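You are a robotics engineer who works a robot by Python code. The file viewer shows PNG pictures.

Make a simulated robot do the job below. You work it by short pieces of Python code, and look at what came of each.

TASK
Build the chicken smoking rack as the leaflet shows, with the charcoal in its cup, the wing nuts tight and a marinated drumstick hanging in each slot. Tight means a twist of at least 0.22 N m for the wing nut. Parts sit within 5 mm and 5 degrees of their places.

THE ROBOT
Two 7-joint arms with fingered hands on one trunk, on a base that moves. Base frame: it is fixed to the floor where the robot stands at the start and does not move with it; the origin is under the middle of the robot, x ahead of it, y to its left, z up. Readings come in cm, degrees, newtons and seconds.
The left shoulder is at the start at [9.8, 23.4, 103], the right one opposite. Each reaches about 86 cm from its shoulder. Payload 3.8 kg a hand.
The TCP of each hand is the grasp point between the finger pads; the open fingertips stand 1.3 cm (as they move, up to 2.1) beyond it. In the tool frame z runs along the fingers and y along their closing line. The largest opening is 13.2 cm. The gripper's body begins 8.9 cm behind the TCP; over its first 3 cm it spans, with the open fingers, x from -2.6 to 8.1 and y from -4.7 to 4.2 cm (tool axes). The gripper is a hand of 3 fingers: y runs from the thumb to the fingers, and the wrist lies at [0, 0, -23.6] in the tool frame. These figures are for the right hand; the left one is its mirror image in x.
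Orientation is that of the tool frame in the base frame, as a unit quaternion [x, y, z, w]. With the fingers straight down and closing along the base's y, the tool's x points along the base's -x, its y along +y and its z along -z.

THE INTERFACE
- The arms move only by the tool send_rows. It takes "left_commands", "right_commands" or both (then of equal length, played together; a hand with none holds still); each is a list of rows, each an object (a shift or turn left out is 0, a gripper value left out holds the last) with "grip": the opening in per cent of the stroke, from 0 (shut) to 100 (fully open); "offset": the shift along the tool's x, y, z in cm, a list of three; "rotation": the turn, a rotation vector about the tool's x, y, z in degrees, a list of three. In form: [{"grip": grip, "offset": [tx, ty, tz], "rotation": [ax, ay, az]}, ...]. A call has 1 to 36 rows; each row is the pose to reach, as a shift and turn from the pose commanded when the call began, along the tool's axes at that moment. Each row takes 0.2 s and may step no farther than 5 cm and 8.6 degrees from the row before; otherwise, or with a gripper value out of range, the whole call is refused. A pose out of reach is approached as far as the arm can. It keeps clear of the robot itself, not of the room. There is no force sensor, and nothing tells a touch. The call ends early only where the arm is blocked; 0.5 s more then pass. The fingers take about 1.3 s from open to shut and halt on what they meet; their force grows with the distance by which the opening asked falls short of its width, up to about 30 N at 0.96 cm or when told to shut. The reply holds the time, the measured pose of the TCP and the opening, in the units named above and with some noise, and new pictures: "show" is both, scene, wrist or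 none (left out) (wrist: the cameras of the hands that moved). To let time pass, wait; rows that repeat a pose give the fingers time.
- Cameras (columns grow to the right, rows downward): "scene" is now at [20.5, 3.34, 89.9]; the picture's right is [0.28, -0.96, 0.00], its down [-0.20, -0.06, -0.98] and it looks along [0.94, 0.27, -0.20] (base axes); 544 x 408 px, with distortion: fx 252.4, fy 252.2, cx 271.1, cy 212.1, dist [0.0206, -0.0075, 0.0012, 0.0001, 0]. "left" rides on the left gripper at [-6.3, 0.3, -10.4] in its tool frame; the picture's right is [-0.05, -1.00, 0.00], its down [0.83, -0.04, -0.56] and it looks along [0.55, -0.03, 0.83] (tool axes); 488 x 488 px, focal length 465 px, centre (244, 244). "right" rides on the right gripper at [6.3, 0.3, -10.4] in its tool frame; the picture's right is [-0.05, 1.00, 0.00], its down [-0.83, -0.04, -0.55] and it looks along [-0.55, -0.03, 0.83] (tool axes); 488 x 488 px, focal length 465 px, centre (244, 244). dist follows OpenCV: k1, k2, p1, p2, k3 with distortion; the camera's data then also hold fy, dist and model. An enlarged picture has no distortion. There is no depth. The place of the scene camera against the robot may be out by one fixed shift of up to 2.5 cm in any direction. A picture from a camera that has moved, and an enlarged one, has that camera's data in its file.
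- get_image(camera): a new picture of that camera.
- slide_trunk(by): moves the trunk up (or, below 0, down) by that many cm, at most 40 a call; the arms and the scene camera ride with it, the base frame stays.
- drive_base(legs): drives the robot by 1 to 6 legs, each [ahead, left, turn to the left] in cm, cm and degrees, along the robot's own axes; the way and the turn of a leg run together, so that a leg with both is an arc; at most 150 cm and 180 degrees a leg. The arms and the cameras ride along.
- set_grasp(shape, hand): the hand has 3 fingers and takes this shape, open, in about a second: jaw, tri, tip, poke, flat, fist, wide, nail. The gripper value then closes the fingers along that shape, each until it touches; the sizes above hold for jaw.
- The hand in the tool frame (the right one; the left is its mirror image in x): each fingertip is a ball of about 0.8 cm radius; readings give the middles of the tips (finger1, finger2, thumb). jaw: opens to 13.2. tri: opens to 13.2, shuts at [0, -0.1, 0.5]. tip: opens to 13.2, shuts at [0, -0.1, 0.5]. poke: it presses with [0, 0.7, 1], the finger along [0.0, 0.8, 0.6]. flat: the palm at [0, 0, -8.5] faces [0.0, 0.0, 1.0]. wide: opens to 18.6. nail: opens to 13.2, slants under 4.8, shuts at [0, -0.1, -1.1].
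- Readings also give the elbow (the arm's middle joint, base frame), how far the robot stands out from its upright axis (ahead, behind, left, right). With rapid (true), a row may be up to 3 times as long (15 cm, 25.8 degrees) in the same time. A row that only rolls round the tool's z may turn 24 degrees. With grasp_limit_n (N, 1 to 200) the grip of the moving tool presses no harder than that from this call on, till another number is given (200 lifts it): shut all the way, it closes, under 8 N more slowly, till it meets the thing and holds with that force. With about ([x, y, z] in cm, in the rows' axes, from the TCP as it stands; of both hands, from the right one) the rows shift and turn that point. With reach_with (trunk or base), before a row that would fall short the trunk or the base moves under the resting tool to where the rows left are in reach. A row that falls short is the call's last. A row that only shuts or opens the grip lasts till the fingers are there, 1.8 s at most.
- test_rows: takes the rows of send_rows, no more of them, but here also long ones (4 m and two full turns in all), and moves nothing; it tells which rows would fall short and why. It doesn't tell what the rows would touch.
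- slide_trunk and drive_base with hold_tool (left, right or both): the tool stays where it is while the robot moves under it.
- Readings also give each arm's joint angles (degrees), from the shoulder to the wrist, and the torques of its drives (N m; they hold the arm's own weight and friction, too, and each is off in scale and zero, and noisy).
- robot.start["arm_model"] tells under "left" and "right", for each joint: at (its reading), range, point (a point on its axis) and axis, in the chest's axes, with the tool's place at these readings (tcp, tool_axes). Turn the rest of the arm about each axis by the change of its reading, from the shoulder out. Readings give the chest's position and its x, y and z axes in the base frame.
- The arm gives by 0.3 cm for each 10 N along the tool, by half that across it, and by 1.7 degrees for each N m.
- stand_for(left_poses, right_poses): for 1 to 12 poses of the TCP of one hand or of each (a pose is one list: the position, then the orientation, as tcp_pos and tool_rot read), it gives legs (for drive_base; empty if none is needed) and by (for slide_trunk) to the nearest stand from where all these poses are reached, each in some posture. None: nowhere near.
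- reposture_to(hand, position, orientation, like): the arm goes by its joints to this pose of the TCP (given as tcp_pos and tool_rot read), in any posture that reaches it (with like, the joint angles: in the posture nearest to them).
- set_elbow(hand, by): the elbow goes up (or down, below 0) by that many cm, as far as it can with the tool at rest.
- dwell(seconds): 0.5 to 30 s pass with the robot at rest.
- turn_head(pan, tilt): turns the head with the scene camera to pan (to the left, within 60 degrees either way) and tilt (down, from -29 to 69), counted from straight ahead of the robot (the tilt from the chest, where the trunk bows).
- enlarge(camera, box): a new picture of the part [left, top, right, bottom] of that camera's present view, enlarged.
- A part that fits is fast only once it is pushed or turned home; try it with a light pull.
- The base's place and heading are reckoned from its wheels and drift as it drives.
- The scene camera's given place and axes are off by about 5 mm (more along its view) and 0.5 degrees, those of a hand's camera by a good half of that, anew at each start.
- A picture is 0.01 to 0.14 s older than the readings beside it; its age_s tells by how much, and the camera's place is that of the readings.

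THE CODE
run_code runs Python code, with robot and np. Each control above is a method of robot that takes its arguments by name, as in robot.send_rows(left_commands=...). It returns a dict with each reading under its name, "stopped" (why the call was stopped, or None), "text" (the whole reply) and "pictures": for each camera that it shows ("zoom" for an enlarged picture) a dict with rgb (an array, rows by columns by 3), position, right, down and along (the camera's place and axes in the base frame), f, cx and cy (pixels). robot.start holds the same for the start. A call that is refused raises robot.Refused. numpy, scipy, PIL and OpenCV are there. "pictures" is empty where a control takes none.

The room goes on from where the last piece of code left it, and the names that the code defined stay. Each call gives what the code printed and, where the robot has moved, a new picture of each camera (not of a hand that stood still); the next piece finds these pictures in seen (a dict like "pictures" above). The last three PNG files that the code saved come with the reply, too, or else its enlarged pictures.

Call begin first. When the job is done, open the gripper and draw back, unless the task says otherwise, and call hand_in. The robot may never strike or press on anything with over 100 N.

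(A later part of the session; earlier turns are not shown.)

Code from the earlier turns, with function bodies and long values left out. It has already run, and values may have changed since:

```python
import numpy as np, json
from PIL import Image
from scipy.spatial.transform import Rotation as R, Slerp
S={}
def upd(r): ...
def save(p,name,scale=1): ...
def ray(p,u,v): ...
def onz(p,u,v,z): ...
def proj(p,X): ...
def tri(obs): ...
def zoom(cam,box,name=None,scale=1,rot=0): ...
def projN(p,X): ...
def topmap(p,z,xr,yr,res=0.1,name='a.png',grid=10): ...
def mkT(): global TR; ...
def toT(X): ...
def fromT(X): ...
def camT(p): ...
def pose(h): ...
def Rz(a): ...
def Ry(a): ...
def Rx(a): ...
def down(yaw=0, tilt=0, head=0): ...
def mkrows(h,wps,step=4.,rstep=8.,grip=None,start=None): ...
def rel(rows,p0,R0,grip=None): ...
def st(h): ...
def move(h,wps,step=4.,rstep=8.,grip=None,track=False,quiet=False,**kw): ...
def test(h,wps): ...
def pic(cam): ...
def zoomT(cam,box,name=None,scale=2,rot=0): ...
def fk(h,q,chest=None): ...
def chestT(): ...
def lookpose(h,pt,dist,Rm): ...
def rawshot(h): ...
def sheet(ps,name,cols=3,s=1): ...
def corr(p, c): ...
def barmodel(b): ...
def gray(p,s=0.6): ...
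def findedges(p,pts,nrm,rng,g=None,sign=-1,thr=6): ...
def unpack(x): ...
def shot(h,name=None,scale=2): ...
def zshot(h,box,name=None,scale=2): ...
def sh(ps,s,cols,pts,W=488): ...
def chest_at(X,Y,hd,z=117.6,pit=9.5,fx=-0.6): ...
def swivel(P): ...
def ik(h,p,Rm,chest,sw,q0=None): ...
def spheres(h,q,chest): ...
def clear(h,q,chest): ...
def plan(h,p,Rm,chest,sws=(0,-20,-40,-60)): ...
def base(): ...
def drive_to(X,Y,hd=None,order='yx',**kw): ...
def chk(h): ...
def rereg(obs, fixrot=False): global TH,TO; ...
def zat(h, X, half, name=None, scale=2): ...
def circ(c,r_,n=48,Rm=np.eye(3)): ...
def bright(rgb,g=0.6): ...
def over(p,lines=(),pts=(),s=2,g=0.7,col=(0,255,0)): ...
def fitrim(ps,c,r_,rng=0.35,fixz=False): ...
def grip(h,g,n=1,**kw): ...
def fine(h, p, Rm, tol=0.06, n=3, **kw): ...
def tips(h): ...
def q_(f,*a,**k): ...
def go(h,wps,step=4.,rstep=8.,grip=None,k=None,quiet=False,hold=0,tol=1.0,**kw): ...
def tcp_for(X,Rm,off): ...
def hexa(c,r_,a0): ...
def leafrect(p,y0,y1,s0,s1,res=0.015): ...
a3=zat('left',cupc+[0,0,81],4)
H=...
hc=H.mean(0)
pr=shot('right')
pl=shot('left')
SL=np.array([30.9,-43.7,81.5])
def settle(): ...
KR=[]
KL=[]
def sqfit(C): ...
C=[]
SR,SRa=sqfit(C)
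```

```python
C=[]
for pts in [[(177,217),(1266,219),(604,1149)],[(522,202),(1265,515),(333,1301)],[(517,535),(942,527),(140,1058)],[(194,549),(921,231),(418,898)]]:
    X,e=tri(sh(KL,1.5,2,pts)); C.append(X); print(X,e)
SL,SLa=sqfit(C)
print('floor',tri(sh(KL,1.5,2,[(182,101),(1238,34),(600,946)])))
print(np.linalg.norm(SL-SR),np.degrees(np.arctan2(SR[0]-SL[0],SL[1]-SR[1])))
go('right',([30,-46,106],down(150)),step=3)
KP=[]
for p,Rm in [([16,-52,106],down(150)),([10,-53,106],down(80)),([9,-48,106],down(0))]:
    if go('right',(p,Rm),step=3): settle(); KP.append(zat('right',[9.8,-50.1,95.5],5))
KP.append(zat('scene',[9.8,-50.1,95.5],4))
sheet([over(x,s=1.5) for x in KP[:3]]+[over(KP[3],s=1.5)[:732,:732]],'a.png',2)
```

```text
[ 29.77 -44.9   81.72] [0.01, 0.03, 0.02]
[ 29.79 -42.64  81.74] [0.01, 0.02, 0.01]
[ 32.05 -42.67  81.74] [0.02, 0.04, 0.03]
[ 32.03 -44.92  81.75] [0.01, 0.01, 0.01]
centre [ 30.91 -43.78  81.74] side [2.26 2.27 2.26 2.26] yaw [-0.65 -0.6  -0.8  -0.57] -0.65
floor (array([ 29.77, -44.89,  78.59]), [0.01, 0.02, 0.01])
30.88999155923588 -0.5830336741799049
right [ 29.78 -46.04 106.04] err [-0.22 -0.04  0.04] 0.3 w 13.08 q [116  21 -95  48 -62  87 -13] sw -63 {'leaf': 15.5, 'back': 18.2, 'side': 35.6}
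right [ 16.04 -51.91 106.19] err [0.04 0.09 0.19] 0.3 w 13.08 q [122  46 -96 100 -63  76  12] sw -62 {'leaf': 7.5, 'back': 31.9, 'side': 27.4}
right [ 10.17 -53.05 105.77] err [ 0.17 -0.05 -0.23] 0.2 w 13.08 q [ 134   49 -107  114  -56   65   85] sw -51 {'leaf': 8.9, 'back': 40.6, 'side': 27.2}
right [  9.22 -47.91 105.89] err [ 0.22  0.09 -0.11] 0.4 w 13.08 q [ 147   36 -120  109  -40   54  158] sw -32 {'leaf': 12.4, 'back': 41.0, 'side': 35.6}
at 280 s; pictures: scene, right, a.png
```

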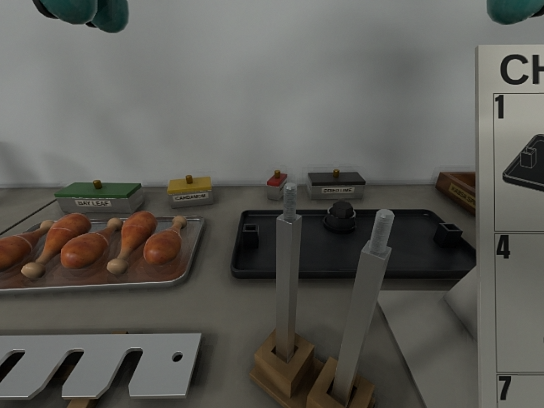

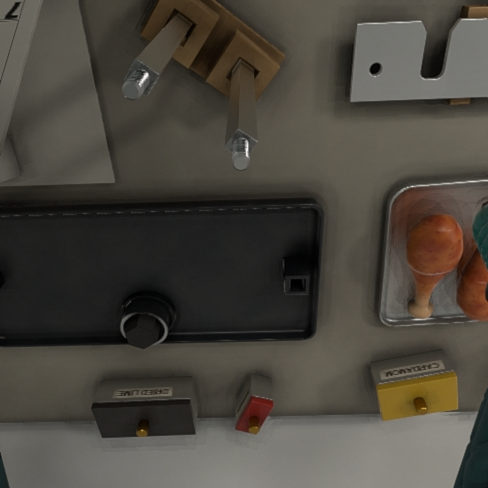

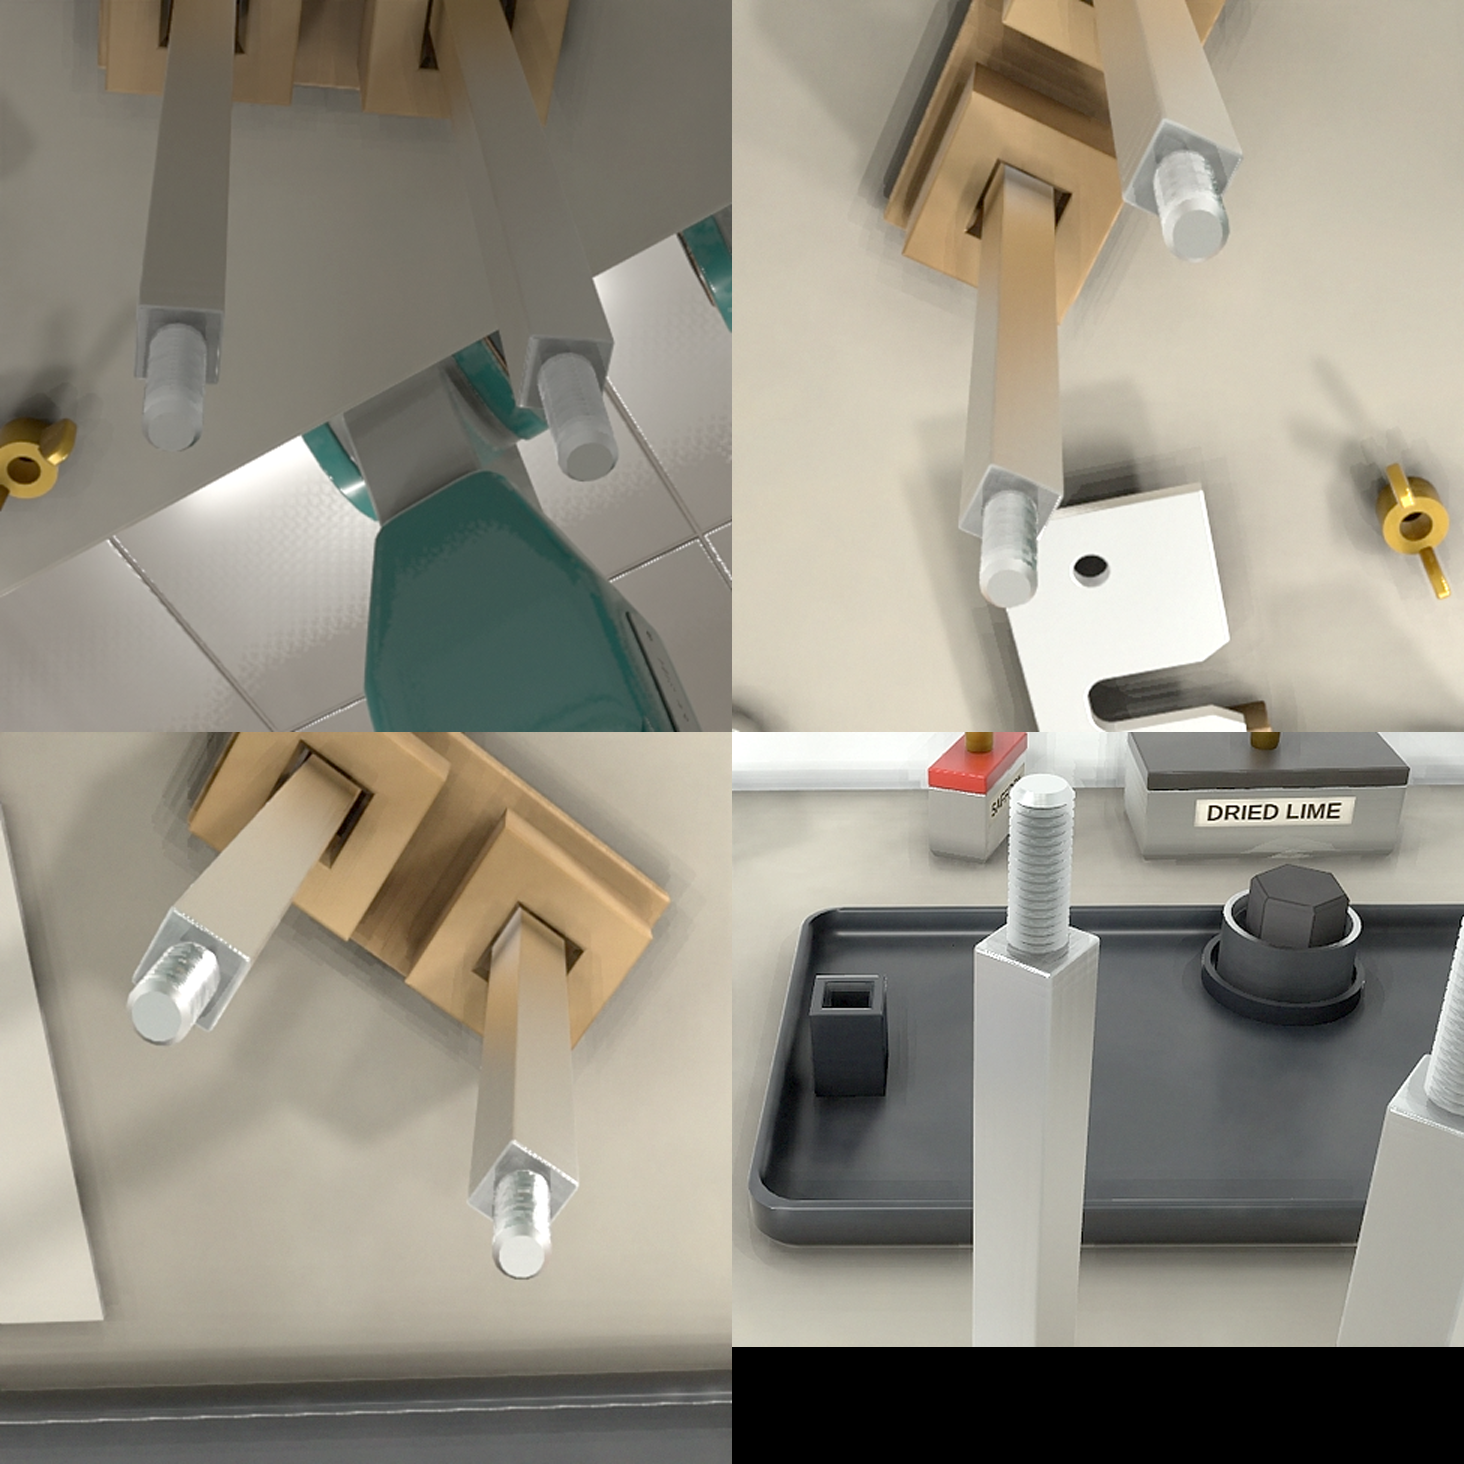

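```python
t1=tri(sh(KP,1.5,2,[(173,428),(1008,584),(521,1253)])); t2=tri(sh(KP,1.5,2,[(591,458),(1198,237),(155,1016)])); print(t1,t2)
print(tri(sh(KP,1.5,2,[(225,311),(988,464),(469,1200)])), tri(sh(KP,1.5,2,[(220,383),(1061,497),(516,1141)])))
zs=tri(sh(KP,1.5,2,[(225,311),(988,464),(469,1200)]))[0][2]
c1,a1_=sqfit([onz(*o,zs) for o in sh(KP,1.5,2,[(139,306),(225,311),(220,383),(135,376)])])
c2,a2_=sqfit([onz(*o,zs) for o in sh(KP,1.5,2,[(175,907),(250,959),(211,1033),(133,982)])])
print('holder',tri(sh(KP,1.5,2,[(1072,195),(521,902)])))
```

```text
(array([ 11.4 , -48.07,  97.39]), [0.06, 0.11, 0.07]) (array([  8.12, -52.29,  97.46]), [0.04, 0.09, 0.07])
(array([ 11.5 , -48.86,  95.24]), [0.07, 0.15, 0.1]) (array([ 10.62, -48.15,  95.3 ]), [0.08, 0.12, 0.08])
centre [ 11.33 -48.06  95.24] side [1.14 1.15 1.16 1.14] yaw [-36.06 -38.27 -36.52 -39.6 ] -37.61
centre [  8.07 -52.24  95.24] side [1.15 1.12 1.17 1.16] yaw [-38.65 -36.57 -36.92 -37.65] -37.45
holder (array([ 10.25, -48.11,  81.26]), [0.04, 0.04])
at 280 s; pictures: none, as the robot has not moved
```

```python
P1c=np.array([11.37,-48.06,0]);P2c=np.array([8.09,-52.26,0]); Rp1=down(52.5)
go('right',(P1c+[0,0,103],Rp1),grip=26,step=2.5,hold=2)
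go('right',(P1c+[0,0,98],Rp1),step=2)
go('right',(P1c+[0,0,93.9],Rp1),step=1.2)
a1=shot('right'); s1=zat('scene',P1c+[0,0,94],5)
grip('right',16,2); grip('right',0,2,grasp_limit_n=15); print(S['right_grip_width'],S['right_fingertips'],pose('right')[0])
a2=shot('right'); s2=zat('scene',P1c+[0,0,94],5)
sheet([over(x,s=1.4) for x in(a1,s1,a2,s2)],'a.png',2)
```

```text
right [ 11.32 -48.1  102.95] err [-0.05 -0.04 -0.05] 0.2 w 3.39 q [ 135   38 -111  107  -54   59  113] sw -44 {'leaf': 9.8, 'back': 40.0, 'side': 33.3}
right [ 11.32 -47.92  98.01] err [-0.05  0.14  0.01] 0.1 w 3.39 q [ 132   34 -115  108  -58   52  116] sw -42 {'leaf': 8.5, 'back': 40.1, 'side': 34.9}
right [ 11.26 -48.05  93.96] err [-0.11  0.01  0.06] 0.3 w 3.39 q [ 128   31 -118  108  -61   48  118] sw -41 {'leaf': 8.1, 'back': 40.1, 'side': 35.8}
0.08 [[1.28, 0.1, 0.25], [-1.18, 1.27, 0.61], [-0.01, -0.78, 0.38]] [ 11.24 -48.06  93.96]
at 287 s; pictures: scene, right, a.png
```

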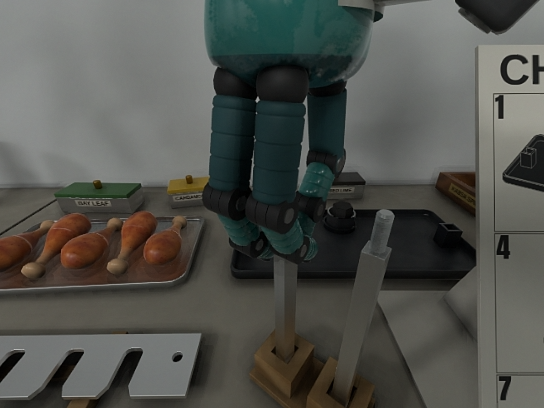

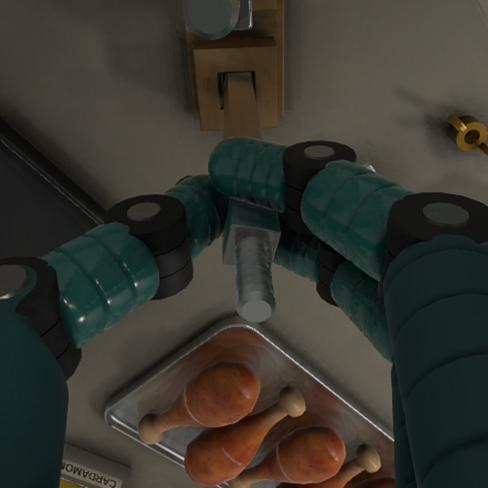

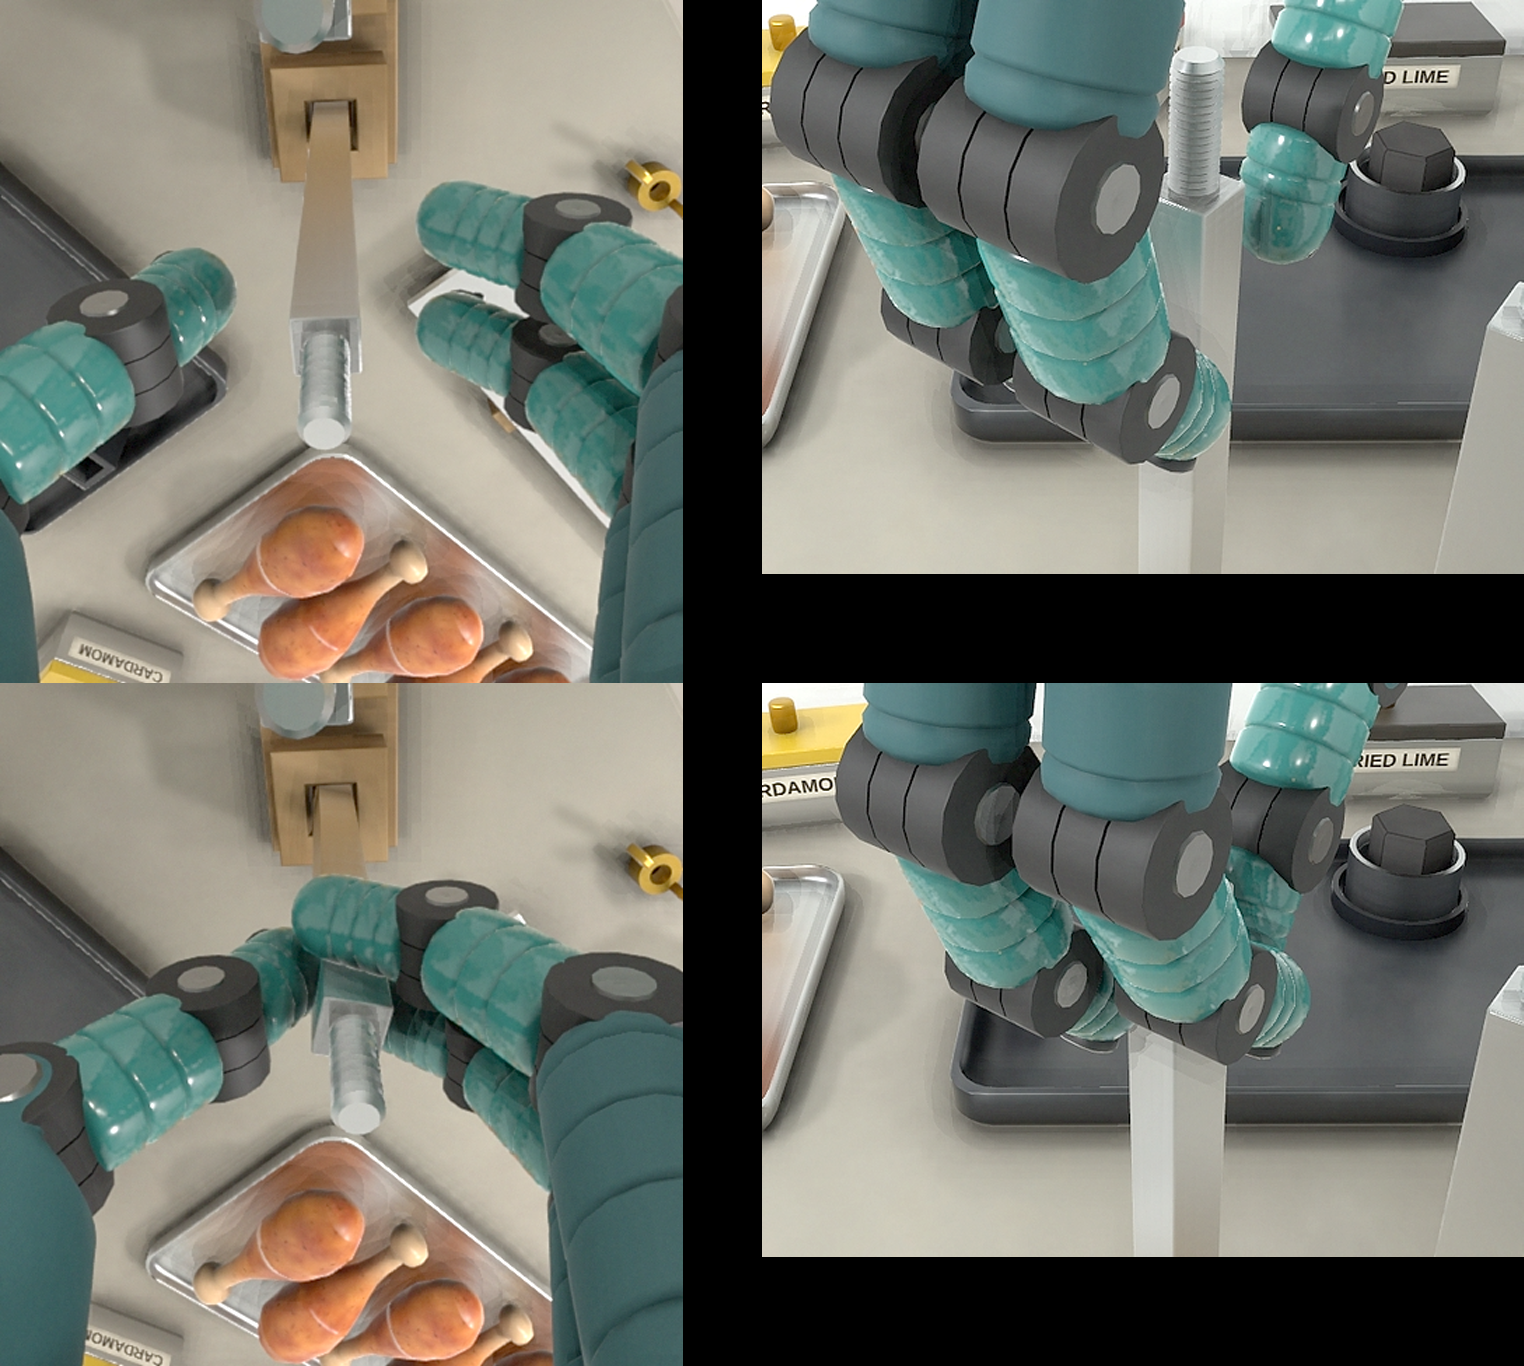

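```python
go('right',(P1c+[0,0,95.4],Rp1),step=0.5,k=0)
a1=shot('right'); s1=zat('scene',P1c+[0,0,88],12); print(S['right_grip_width'],S['right_fingertips'])
settle();settle();settle();settle()
a2=shot('right'); print(S['right_grip_width'],S['right_fingertips'])
sheet([over(x,s=1.4) for x in(a1,s1,a2)],'a.png',2)
```

```text
right [ 11.4  -48.02  95.38] err [ 0.03  0.04 -0.02] 0.5 w 0.08 q [ 130   33 -116  108  -60   50  116] sw -42 {'leaf': 8.1, 'back': 40.0, 'side': 35.4}
0.08 [[1.19, 0.07, 0.2], [-1.18, 1.27, 0.61], [-0.01, -0.78, 0.38]]
0.09 [[1.19, 0.07, 0.2], [-1.18, 1.27, 0.61], [-0.01, -0.78, 0.38]]
at 291 s; pictures: scene, right, a.png
```

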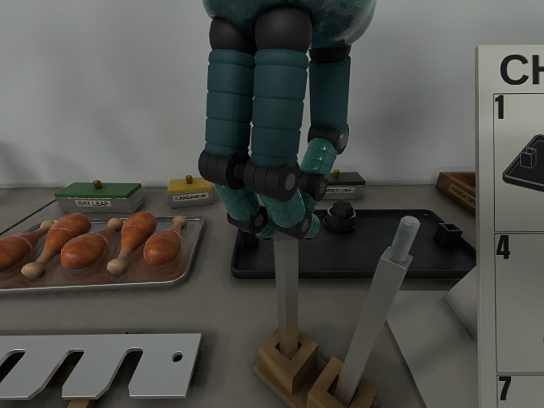

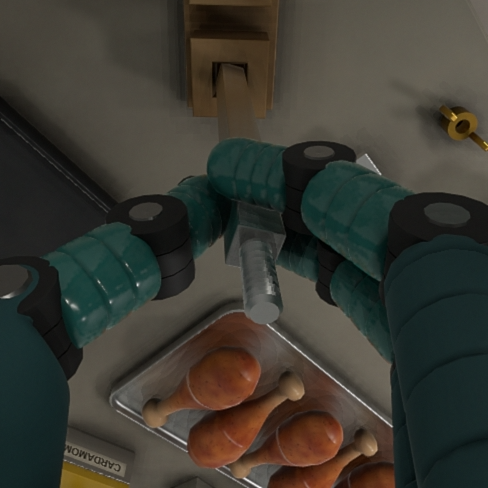

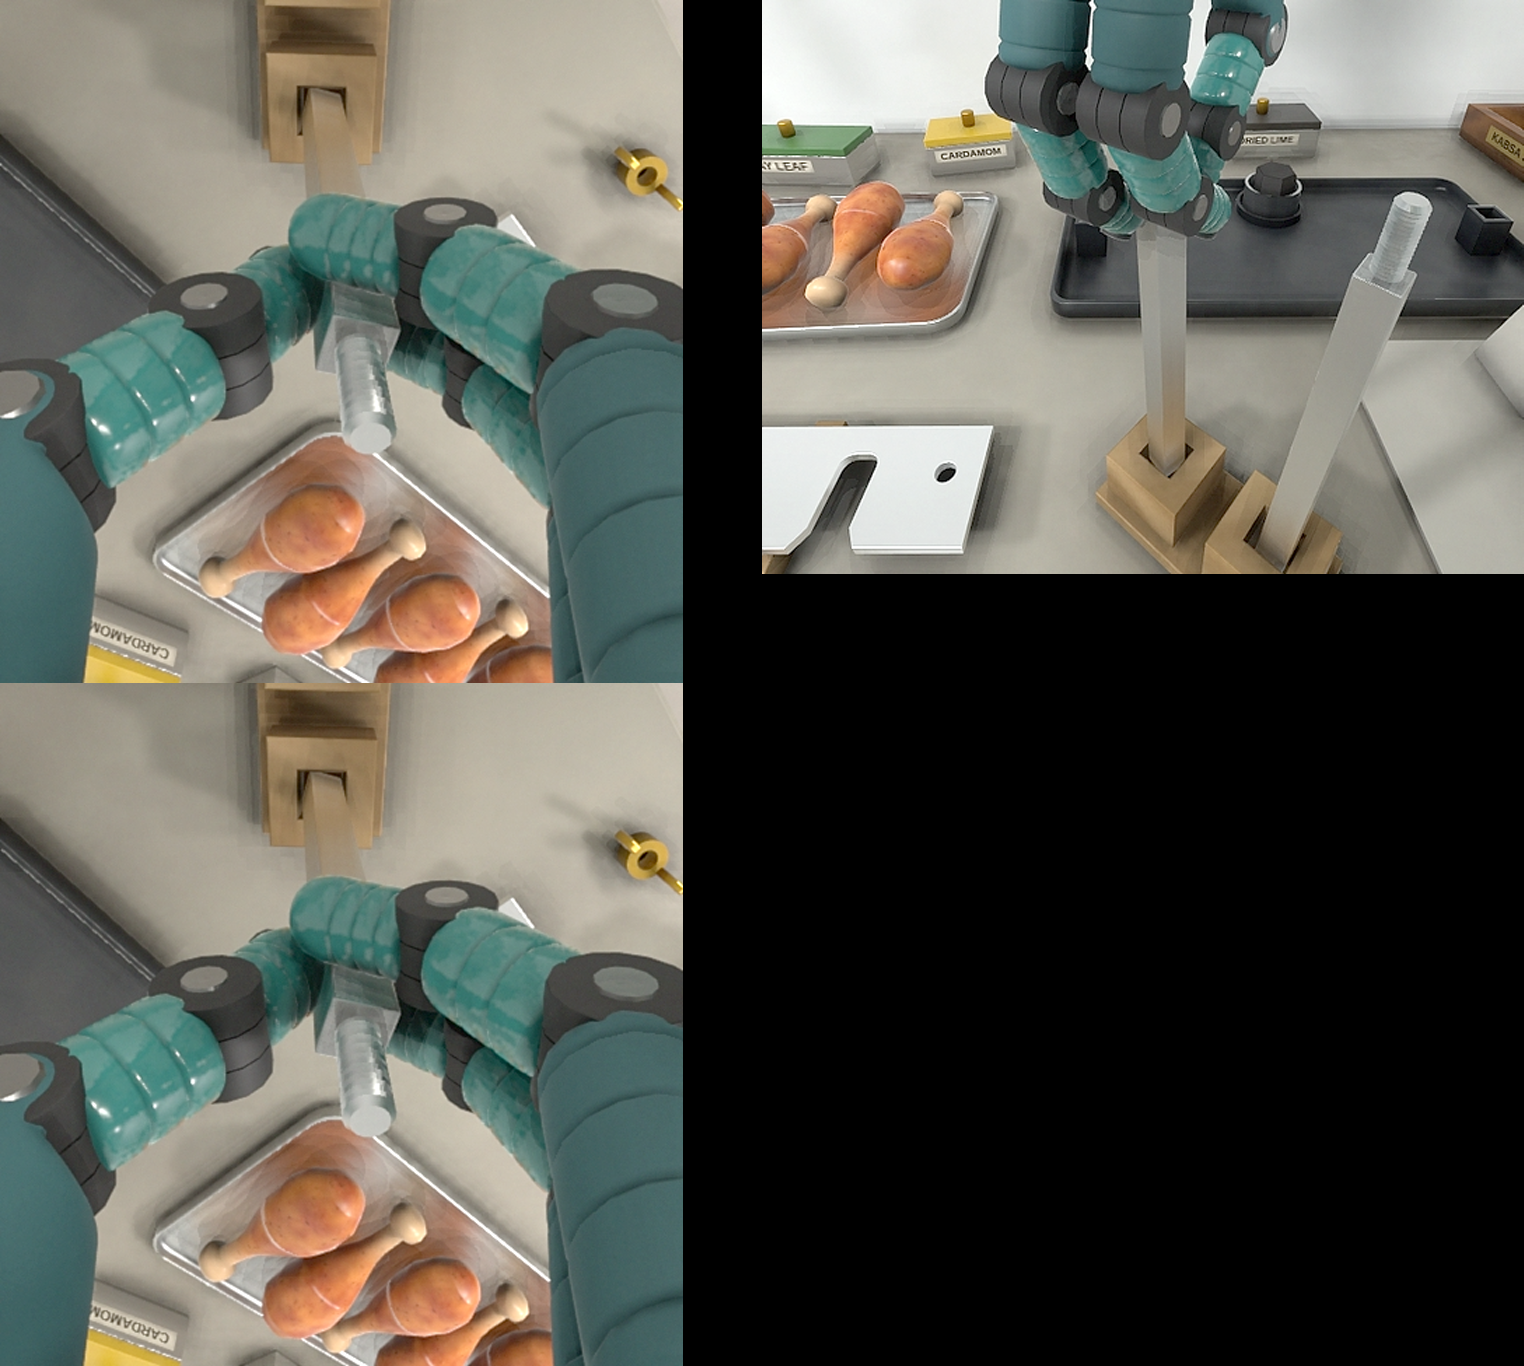

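```python
go('right',(P1c+[0,0,93.95],Rp1),step=0.4,k=0)
grip('right',10,2);grip('right',16,2);grip('right',24,2);grip('right',34,2)
a1=shot('right')
go('right',(P1c+[0,0,104],Rp1),step=1.5)
def side(h,head,tilt,camup=True):
    # fingers point toward heading, tilt from straight down; closing line level
    yaw=head if (h=='right')==(not camup) else head+180
    return down(yaw,tilt,head)
for X,Y in[(-26,-47),(-24,-56)]:
    ch=chest_at(X,Y,0)
    for nm,p,hd in[('holder',[11.4,-48,92.5],-127.5),('R',[30.6,-74.7,92.5],-90),('L',[30.9,-43.8,92.5],-90),('L0',[30.9,-43.8,92.5],0)]:
        for cu in(True,):
            Rm=side('left',hd,65,cu); print(X,Y,nm,cu,(Rm@[-1,0,0]).round(2)); plan('left',p,Rm,ch,(40,70))
```

```text
right [ 11.41 -48.19  93.95] err [ 0.04 -0.13  0.  ] 0.5 w 0.08 q [ 128   32 -118  107  -61   48  117] sw -41 {'leaf': 8.0, 'back': 39.9, 'side': 35.8}
right [ 11.63 -48.   104.14] err [0.26 0.06 0.14] 0.4 w 4.42 q [ 135   39 -110  106  -52   61  111] sw -45 {'leaf': 10.3, 'back': 39.7, 'side': 33.2}
-26 -47 holder True [-0.26 -0.34  0.91]
  sw 40 40 err 0.00 [ 106.   38. -128.   83.   17.   63.  137.] elb [  9. -17. 124.] {'leaf': 13.3, 'back': 27.3, 'side': 63.7}
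  sw 70 70 err 0.00 [ 88.  46. -96.  84. -15.  63. 161.] elb [  7. -11. 116.] {'leaf': 13.3, 'back': 27.3, 'side': 63.7}
-26 -47 R True [ 0.   -0.42  0.91]
  sw 40 28 err 0.50 [  97.   -8. -138.   14.   45.   51.  171.] elb [  5. -39. 111.] {'leaf': 8.4, 'back': 20.0, 'side': 40.4}
  sw 70 37 err 0.53 [  97.   -6. -129.   16.   36.   49.  171.] elb [  5. -38. 111.] {'leaf': 8.5, 'back': 20.0, 'side': 40.4}
-26 -47 L True [ 0.   -0.42  0.91]
  sw 40 40 err 0.00 [ 100.   41. -126.   64. -148.  -54.  -33.] elb [  9. -14. 121.] {'leaf': 24.4, 'back': 19.3, 'side': 71.0}
  sw 70 70 err 0.00 [ 84.  47. -93.  64.  -6.  50. 167.] elb [  7. -10. 115.] {'leaf': 24.4, 'back': 19.3, 'side': 71.0}
-26 -47 L0 True [0.42 0.   0.91]
  sw 40 40 err 0.00 [ 115.   24. -127.  108. -155.   75.   53.] elb [  9. -26. 126.] {'leaf': 12.7, 'back': 28.6, 'side': 62.3}
  sw 70 63 err 0.01 [  99.   32. -108.  108. -163.   82.   34.] elb [ 10. -19. 120.] {'leaf': 12.7, 'back': 28.6, 'side': 62.3}
-24 -56 holder True [-0.26 -0.34  0.91]
  sw 40 40 err 0.00 [ 105.   51. -130.   91.   10.   66.  134.] elb [  9. -19. 125.] {'leaf': 13.3, 'back': 27.3, 'side': 63.7}
  sw 70 70 err 0.00 [ 82.  59. -93.  91. -20.  68. 159.] elb [  5. -13. 116.] {'leaf': 13.3, 'back': 27.3, 'side': 63.7}
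-24 -56 R True [ 0.   -0.42  0.91]
  sw 40 40 err 0.00 [ 104.   16. -125.   56. -135.  -40.  -30.] elb [ 12. -37. 119.] {'leaf': 10.0, 'back': 19.6, 'side': 40.1}
  sw 70 68 err 0.00 [  93.   21. -100.   56.    4.   34.  171.] elb [ 12. -34. 115.] {'leaf': 10.5, 'back': 19.6, 'side': 40.1}
-24 -56 L True [ 0.   -0.42  0.91]
  sw 40 40 err 0.00 [  98.   52. -127.   68. -153.  -60.  -36.] elb [  8. -17. 121.] {'leaf': 24.4, 'back': 19.3, 'side': 71.0}
  sw 70 70 err 0.00 [ 79.  58. -89.  68.  -8.  57. 165.] elb [  5. -13. 115.] {'leaf': 24.4, 'back': 19.3, 'side': 71.0}
-24 -56 L0 True [0.42 0.   0.91]
  sw 40 24 err 0.05 [ 122.   27. -143.  120. -163.   73.   69.] elb [ 10. -33. 131.] {'leaf': 12.6, 'back': 28.6, 'side': 62.3}
  sw 70 26 err 0.12 [ 121.   29. -142.  120. -163.   74.   67.] elb [ 10. -33. 130.] {'leaf': 12.5, 'back': 28.7, 'side': 62.2}
at 298 s; pictures: scene, right
```

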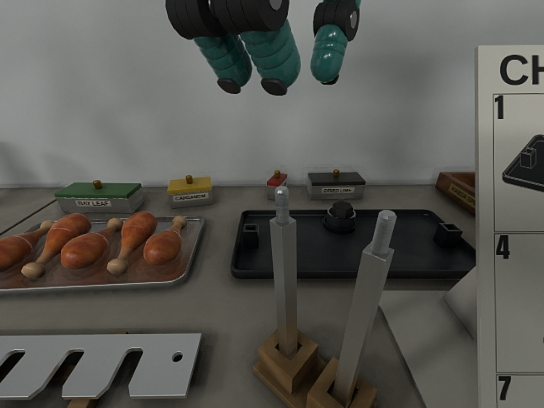

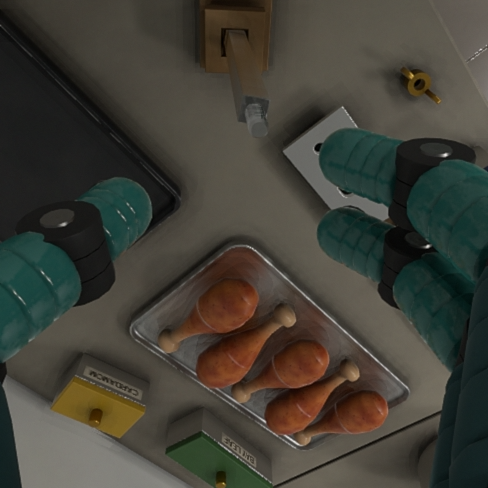

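```python
go('right',([12,-52,110],down(52.5)),grip=100)
r=drive_to(-22.5,-49,order='d')
KP=[]
for p,Rm in [([17,-53,106],down(150)),([11,-54,106],down(80)),([12,-49,106],down(15))]:
    if go('right',(p,Rm),step=3): settle(); KP.append(zat('right',[9.8,-50.1,91],7))
pr=shot('right')
KP.append(pr)
sheet([over(x,s=1.5) for x in KP],'a.png',2)
```

```text
right [ 11.91 -52.07 109.92] err [-0.09 -0.07 -0.08] 0.3 w 12.05 q [ 140   47 -110  107  -49   68  106] sw -47 {'leaf': 11.9, 'back': 39.6, 'side': 28.8}
base [-22.58 -49.08  -0.31]
right [ 17.27 -52.94 106.03] err [0.27 0.06 0.03] 0.3 w 13.18 q [122  46 -94 104 -63  76  16] sw -62 {'leaf': 6.8, 'back': 30.7, 'side': 25.8}
right [ 10.99 -53.95 105.82] err [-0.01  0.05 -0.18] 0.3 w 13.18 q [ 135   49 -106  117  -56   64   90] sw -51 {'leaf': 8.2, 'back': 39.7, 'side': 25.7}
right [ 12.15 -49.07 106.06] err [ 0.15 -0.07  0.06] 0.4 w 13.18 q [ 144   37 -116  109  -44   57  147] sw -36 {'leaf': 10.2, 'back': 38.3, 'side': 33.3}
at 309 s; pictures: scene, right, left, a.png
```

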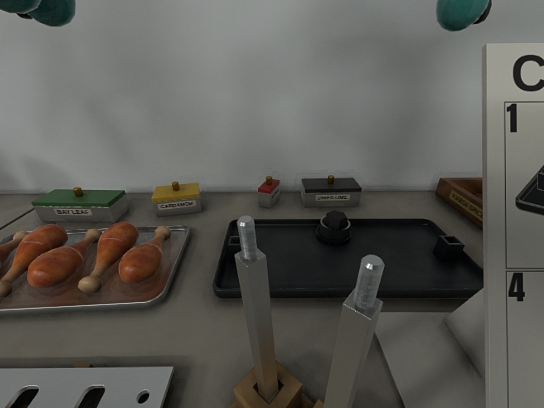

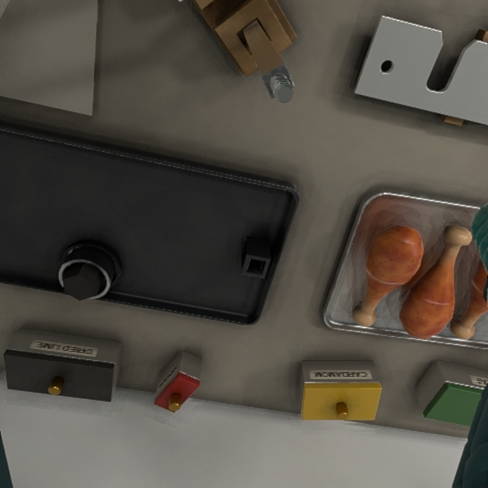

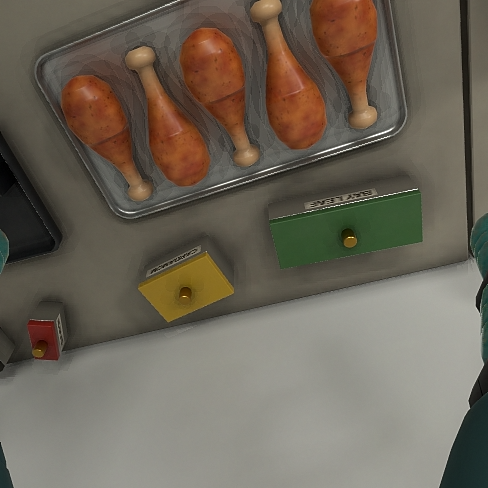

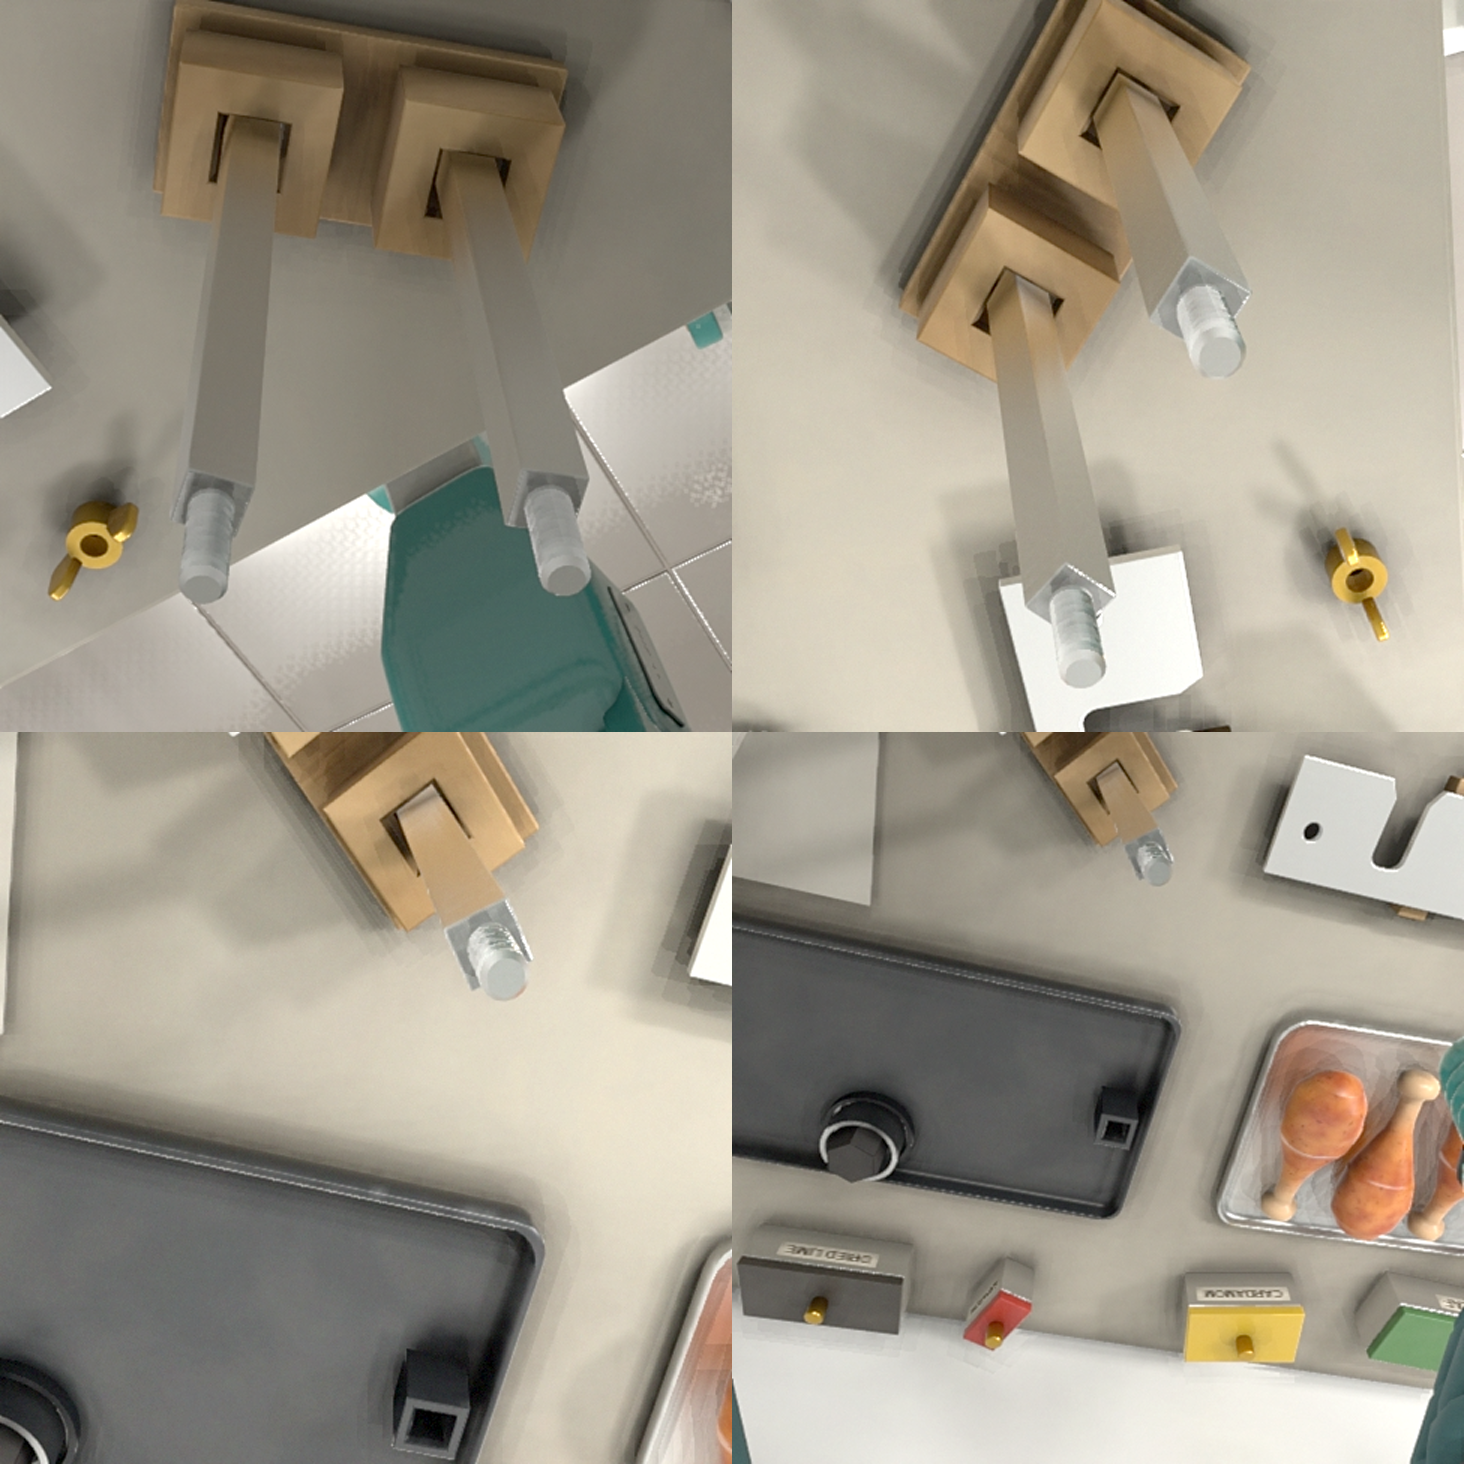

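```python
t1=tri(sh(KP,1.5,2,[(203,588),(1082,671),(505,977)])); t2=tri(sh(KP,1.5,2,[(566,578),(1220,358)])); print(t1,t2)
def sq3(a,b_,c): return [a,b_,b_+c-a,c]
zs=95.25
c1,a1_=sqfit([onz(*o,zs) for o in sh(KP,1.5,2,[(505,899),(445,930),(471,990),(531,959)])])
sqfit(sq3(*[onz(*o,zs) for o in sh(KP,1.5,2,[(187,472),(255,484),(173,516)])]))
sqfit(sq3(*[onz(*o,zs) for o in sh(KP,1.5,2,[(1067,565),(1115,598),(1027,604)])]))
print('post2')
sqfit(sq3(*[onz(*o,zs) for o in sh(KP,1.5,2,[(521,471),(587,481),(508,525)])]))
sqfit(sq3(*[onz(*o,zs) for o in sh(KP,1.5,2,[(1192,257),(1250,293),(1153,316)])]))
print('holes')
for pts in[[(218,112),(291,125),(209,182)],[(1007,266),(1064,301),(972,324)],[(440,149),(511,161),(424,216)],[(1119,69),(1180,105),(1080,133)]]:
    sqfit(sq3(*[onz(*o,81.3) for o in sh(KP,1.5,2,pts)]))
print('post1 at hole',[onz(*o,81.3) for o in sh(KP,1.5,2,[(231,116),(281,124),(1018,274),(432,785),(397,811)])])
print('sockL');sqfit([onz(*o,81.75) for o in sh(KP,1.5,2,[(404,1399),(470,1407),(455,1458),(393,1449)])])
```

```text
(array([ 10.99, -47.51,  97.46]), [0.0, 0.05, 0.05]) (array([  8.  , -52.33,  97.42]), [0.03, 0.03])
centre [ 11.14 -47.61  95.25] side [1.12 1.1  1.14 1.11] yaw [38.57 38.85 38.22 40.03] 38.92
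centre [ 11.11 -47.68  95.25] side [1.   1.09 1.   1.09] yaw [-40.88  36.62 -40.88  36.62] -2.13
centre [ 11.02 -47.6   95.25] side [1.03 1.1  1.03 1.1 ] yaw [38.9  36.36 38.9  36.36] 37.63
post2
centre [  7.97 -52.35  95.25] side [1.15 1.09 1.15 1.09] yaw [-40.67 -42.71 -40.67 -42.71] -41.69
centre [  7.98 -52.36  95.25] side [1.08 1.08 1.08 1.08] yaw [-42.86 -44.3  -42.86 -44.3 ] -43.58
holes
centre [ 11.62 -48.35  81.3 ] side [1.8  1.75 1.8  1.75] yaw [-42.87 -42.52 -42.87 -42.52] -42.7
centre [ 11.66 -48.25  81.3 ] side [1.75 1.74 1.75 1.74] yaw [-44.93 -43.77 -44.93 -43.77] -44.35
centre [  7.96 -52.33  81.3 ] side [1.76 1.77 1.76 1.77] yaw [-42.91 -43.27 -42.91 -43.27] -43.09
centre [  8.   -52.27  81.3 ] side [1.64 1.74 1.64 1.74] yaw [-42.52 -43.06 -42.52 -43.06] -42.79
post1 at hole [array([ 12.64, -48.51,  81.3 ]), array([ 11.83, -49.4 ,  81.3 ]), array([ 11.44, -49.23,  81.3 ]), array([ 10.72, -48.4 ,  81.3 ]), array([ 11.54, -49.17,  81.3 ])]
sockL
centre [ 30.86 -43.75  81.75] side [2.24 2.35 2.25 2.28] yaw [3.76 1.78 1.92 1.62] 2.27
at 309 s; pictures: none, as the robot has not moved
```

```python
go('right',[([16,-54,113],down(30)),([31,-80,112],down(60))],grip=100)
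def align(a,b_=(0,0,1)):
    # rotation that takes b_ to a
    a=np.array(a,float)/np.linalg.norm(a); b_=np.array(b_,float)/np.linalg.norm(b_); v=np.cross(b_,a); s=np.linalg.norm(v)
    return np.eye(3) if s<1e-9 else R.from_rotvec(v/s*np.arctan2(s,a@b_)).as_matrix()
top1=np.array([11.07,-47.6,95.25]); low1=np.array([11.65,-48.35,81.3]); ax1=(top1-low1)/np.linalg.norm(top1-low1)
Rs=align(ax1)@side('left',-141.5,70); g1=top1-ax1*2.8; ps=g1-Rs[:,2]*0.47
hd=np.array([np.cos(np.radians(-141.5)),np.sin(np.radians(-141.5)),0])
plan('left',ps,Rs,chestT(),(40,60)); plan('left',ps-hd*7+[0,0,3],Rs,chestT(),(40,60))
st('left')
test('left',[([22,-30,108],down(190,35,-141)),(ps-hd*7+[0,0,6],Rs),(ps,Rs)])
```

```text
right [ 31.07 -80.02 112.01] err [ 0.07 -0.02  0.01] 0.3 w 13.18 q [ 124   64 -114   71  -56   86   53] sw -60 {'leaf': 15.8, 'back': 20.2, 'side': 16.9}
  sw 40 40 err 0.00 [ 101.   35. -127.   77.   12.   78.  129.] elb [ 12. -20. 122.] {'leaf': 12.8, 'back': 23.1, 'side': 62.9}
  sw 60 60 err 0.00 [  90.   41. -107.   77.   -7.   77.  143.] elb [ 11. -16. 117.] {'leaf': 12.8, 'back': 23.1, 'side': 62.9}
  sw 40 40 err 0.00 [  99.   36. -126.   63.    9.   92.  132.] elb [ 12. -19. 121.] {'leaf': 18.2, 'back': 17.7, 'side': 67.3}
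  sw 60 60 err 0.00 [  90.   41. -105.   63.   -7.   91.  143.] elb [ 11. -16. 118.] {'leaf': 18.2, 'back': 17.7, 'side': 67.3}
left T pos [ 25.01 -16.98 110.13] z [ 0. -0. -1.] y [-0.34 -0.94  0.  ] w 13.16 q [114.0, 78.6, -95.2, 91.9, -67.5, 89.6, 105.0] elb [ -1.  -2. 133.]
every row is in reach
left fingertips at the last pose, as now bent (base frame): [[79.4, -7.8, 93.9], [79.6, -7.0, 91.7], [64.6, -5.6, 91.8]]
at 312 s; pictures: scene, right
```

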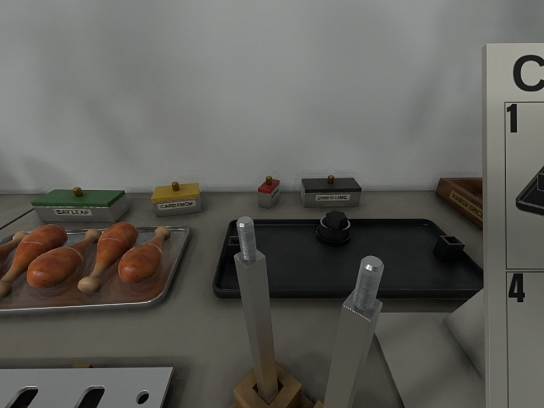

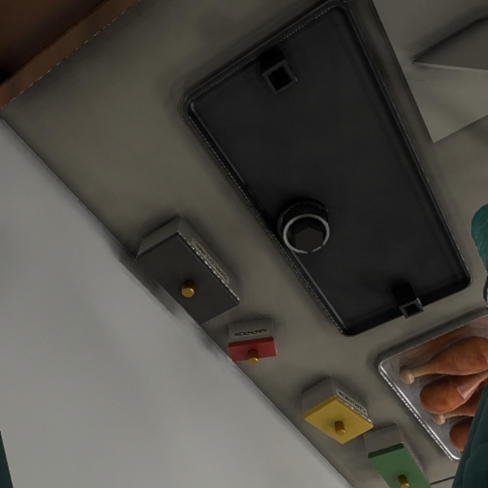

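```python
go('left',[([22,-30,108],down(190,35,-141))],grip=28)
go('left',[(ps-hd*7+[0,0,5],Rs)],step=3)
go('left',[(ps-hd*4,Rs)],step=2); settle()
def postlines(top,ax,yaw,L=16.65,w=1.15):
    Rm=align(ax)@Rz(yaw); o=[]; cs=[np.array([a,b_,0])*w/2 for a,b_ in[(1,1),(1,-1),(-1,-1),(-1,1),(1,1)]]
    o.append([top+Rm@c for c in cs]); o.append([top+Rm@c-ax*L for c in cs])
    for c in cs[:4]: o.append([top+Rm@c,top+Rm@c-ax*L])
    return o
a1=shot('left')
Image.fromarray(over(a1,postlines(top1,ax1,38.5))).save('a.png')
```

```text
left [ 22.33 -29.93 108.14] err [0.33 0.07 0.14] 0.3 w 5.04 q [106  62 -94  74 -37  97 132] sw 71 {'leaf': 30.2, 'back': 18.8, 'side': 78.5}
left [ 16.94 -43.36  97.46] err [-0.07 -0.25 -0.16] 0.3 w 3.73 q [ 87  43 -95  65 -13  92 150] sw 69 {'leaf': 17.7, 'back': 17.8, 'side': 67.2}
left [ 14.59 -44.89  92.52] err [-0.07  0.09 -0.1 ] 0.2 w 3.73 q [ 84  41 -98  68 -14  86 146] sw 68 {'leaf': 16.4, 'back': 20.2, 'side': 65.5}
at 316 s; pictures: scene, left, a.png
```

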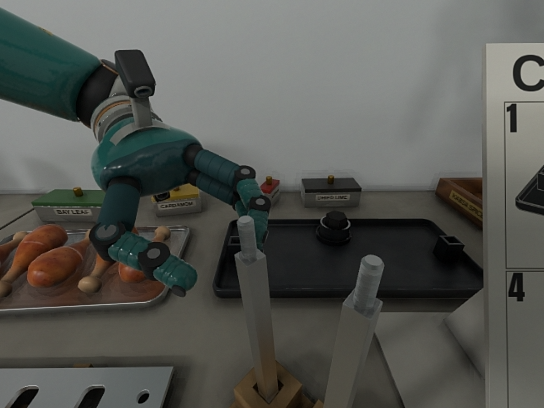

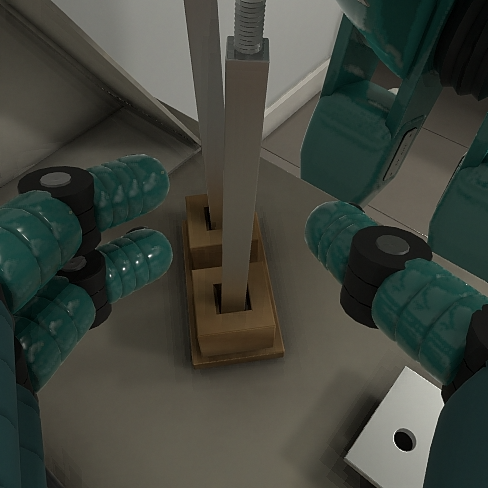

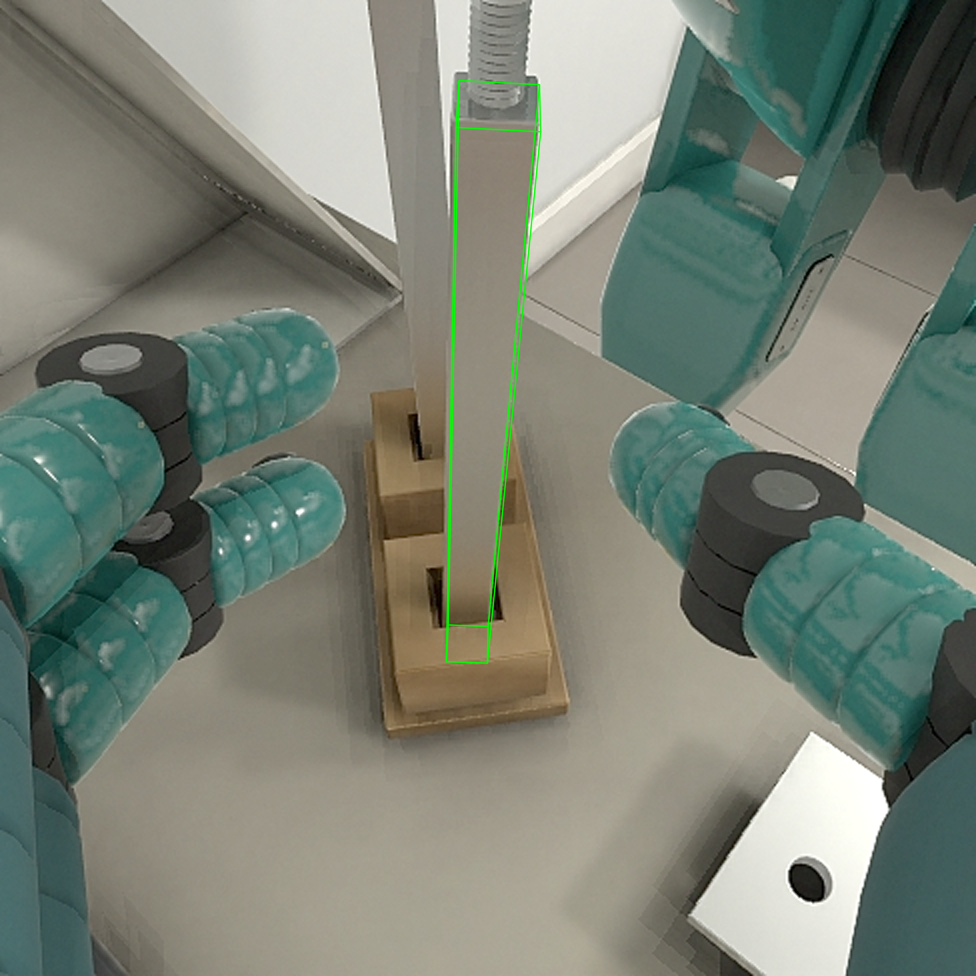

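```python
go('left',[(ps,Rs)],step=1.3); settle()
a1=shot('left')
grip('left',16,2); grip('left',0,3,grasp_limit_n=20); print(S['left_grip_width'],S['left_fingertips'],pose('left')[0]-ps)
a2=shot('left'); s2=shot('scene')
sheet([over(a1,postlines(top1,ax1,38.5),s=1.5),over(a2,postlines(top1,ax1,38.5),s=1.5)],'a.png',2)
```

```text
left [ 11.58 -47.26  92.57] err [ 0.06  0.21 -0.05] 0.2 w 3.73 q [ 85  42 -98  77 -15  78 149] sw 69 {'leaf': 13.1, 'back': 23.2, 'side': 63.2}
0.83 [[-1.17, 1.1, 0.48], [1.23, 1.09, 0.52], [0.05, -1.31, 0.27]] [ 0.04  0.19 -0.08]
at 321 s; pictures: scene, left, a.png
```

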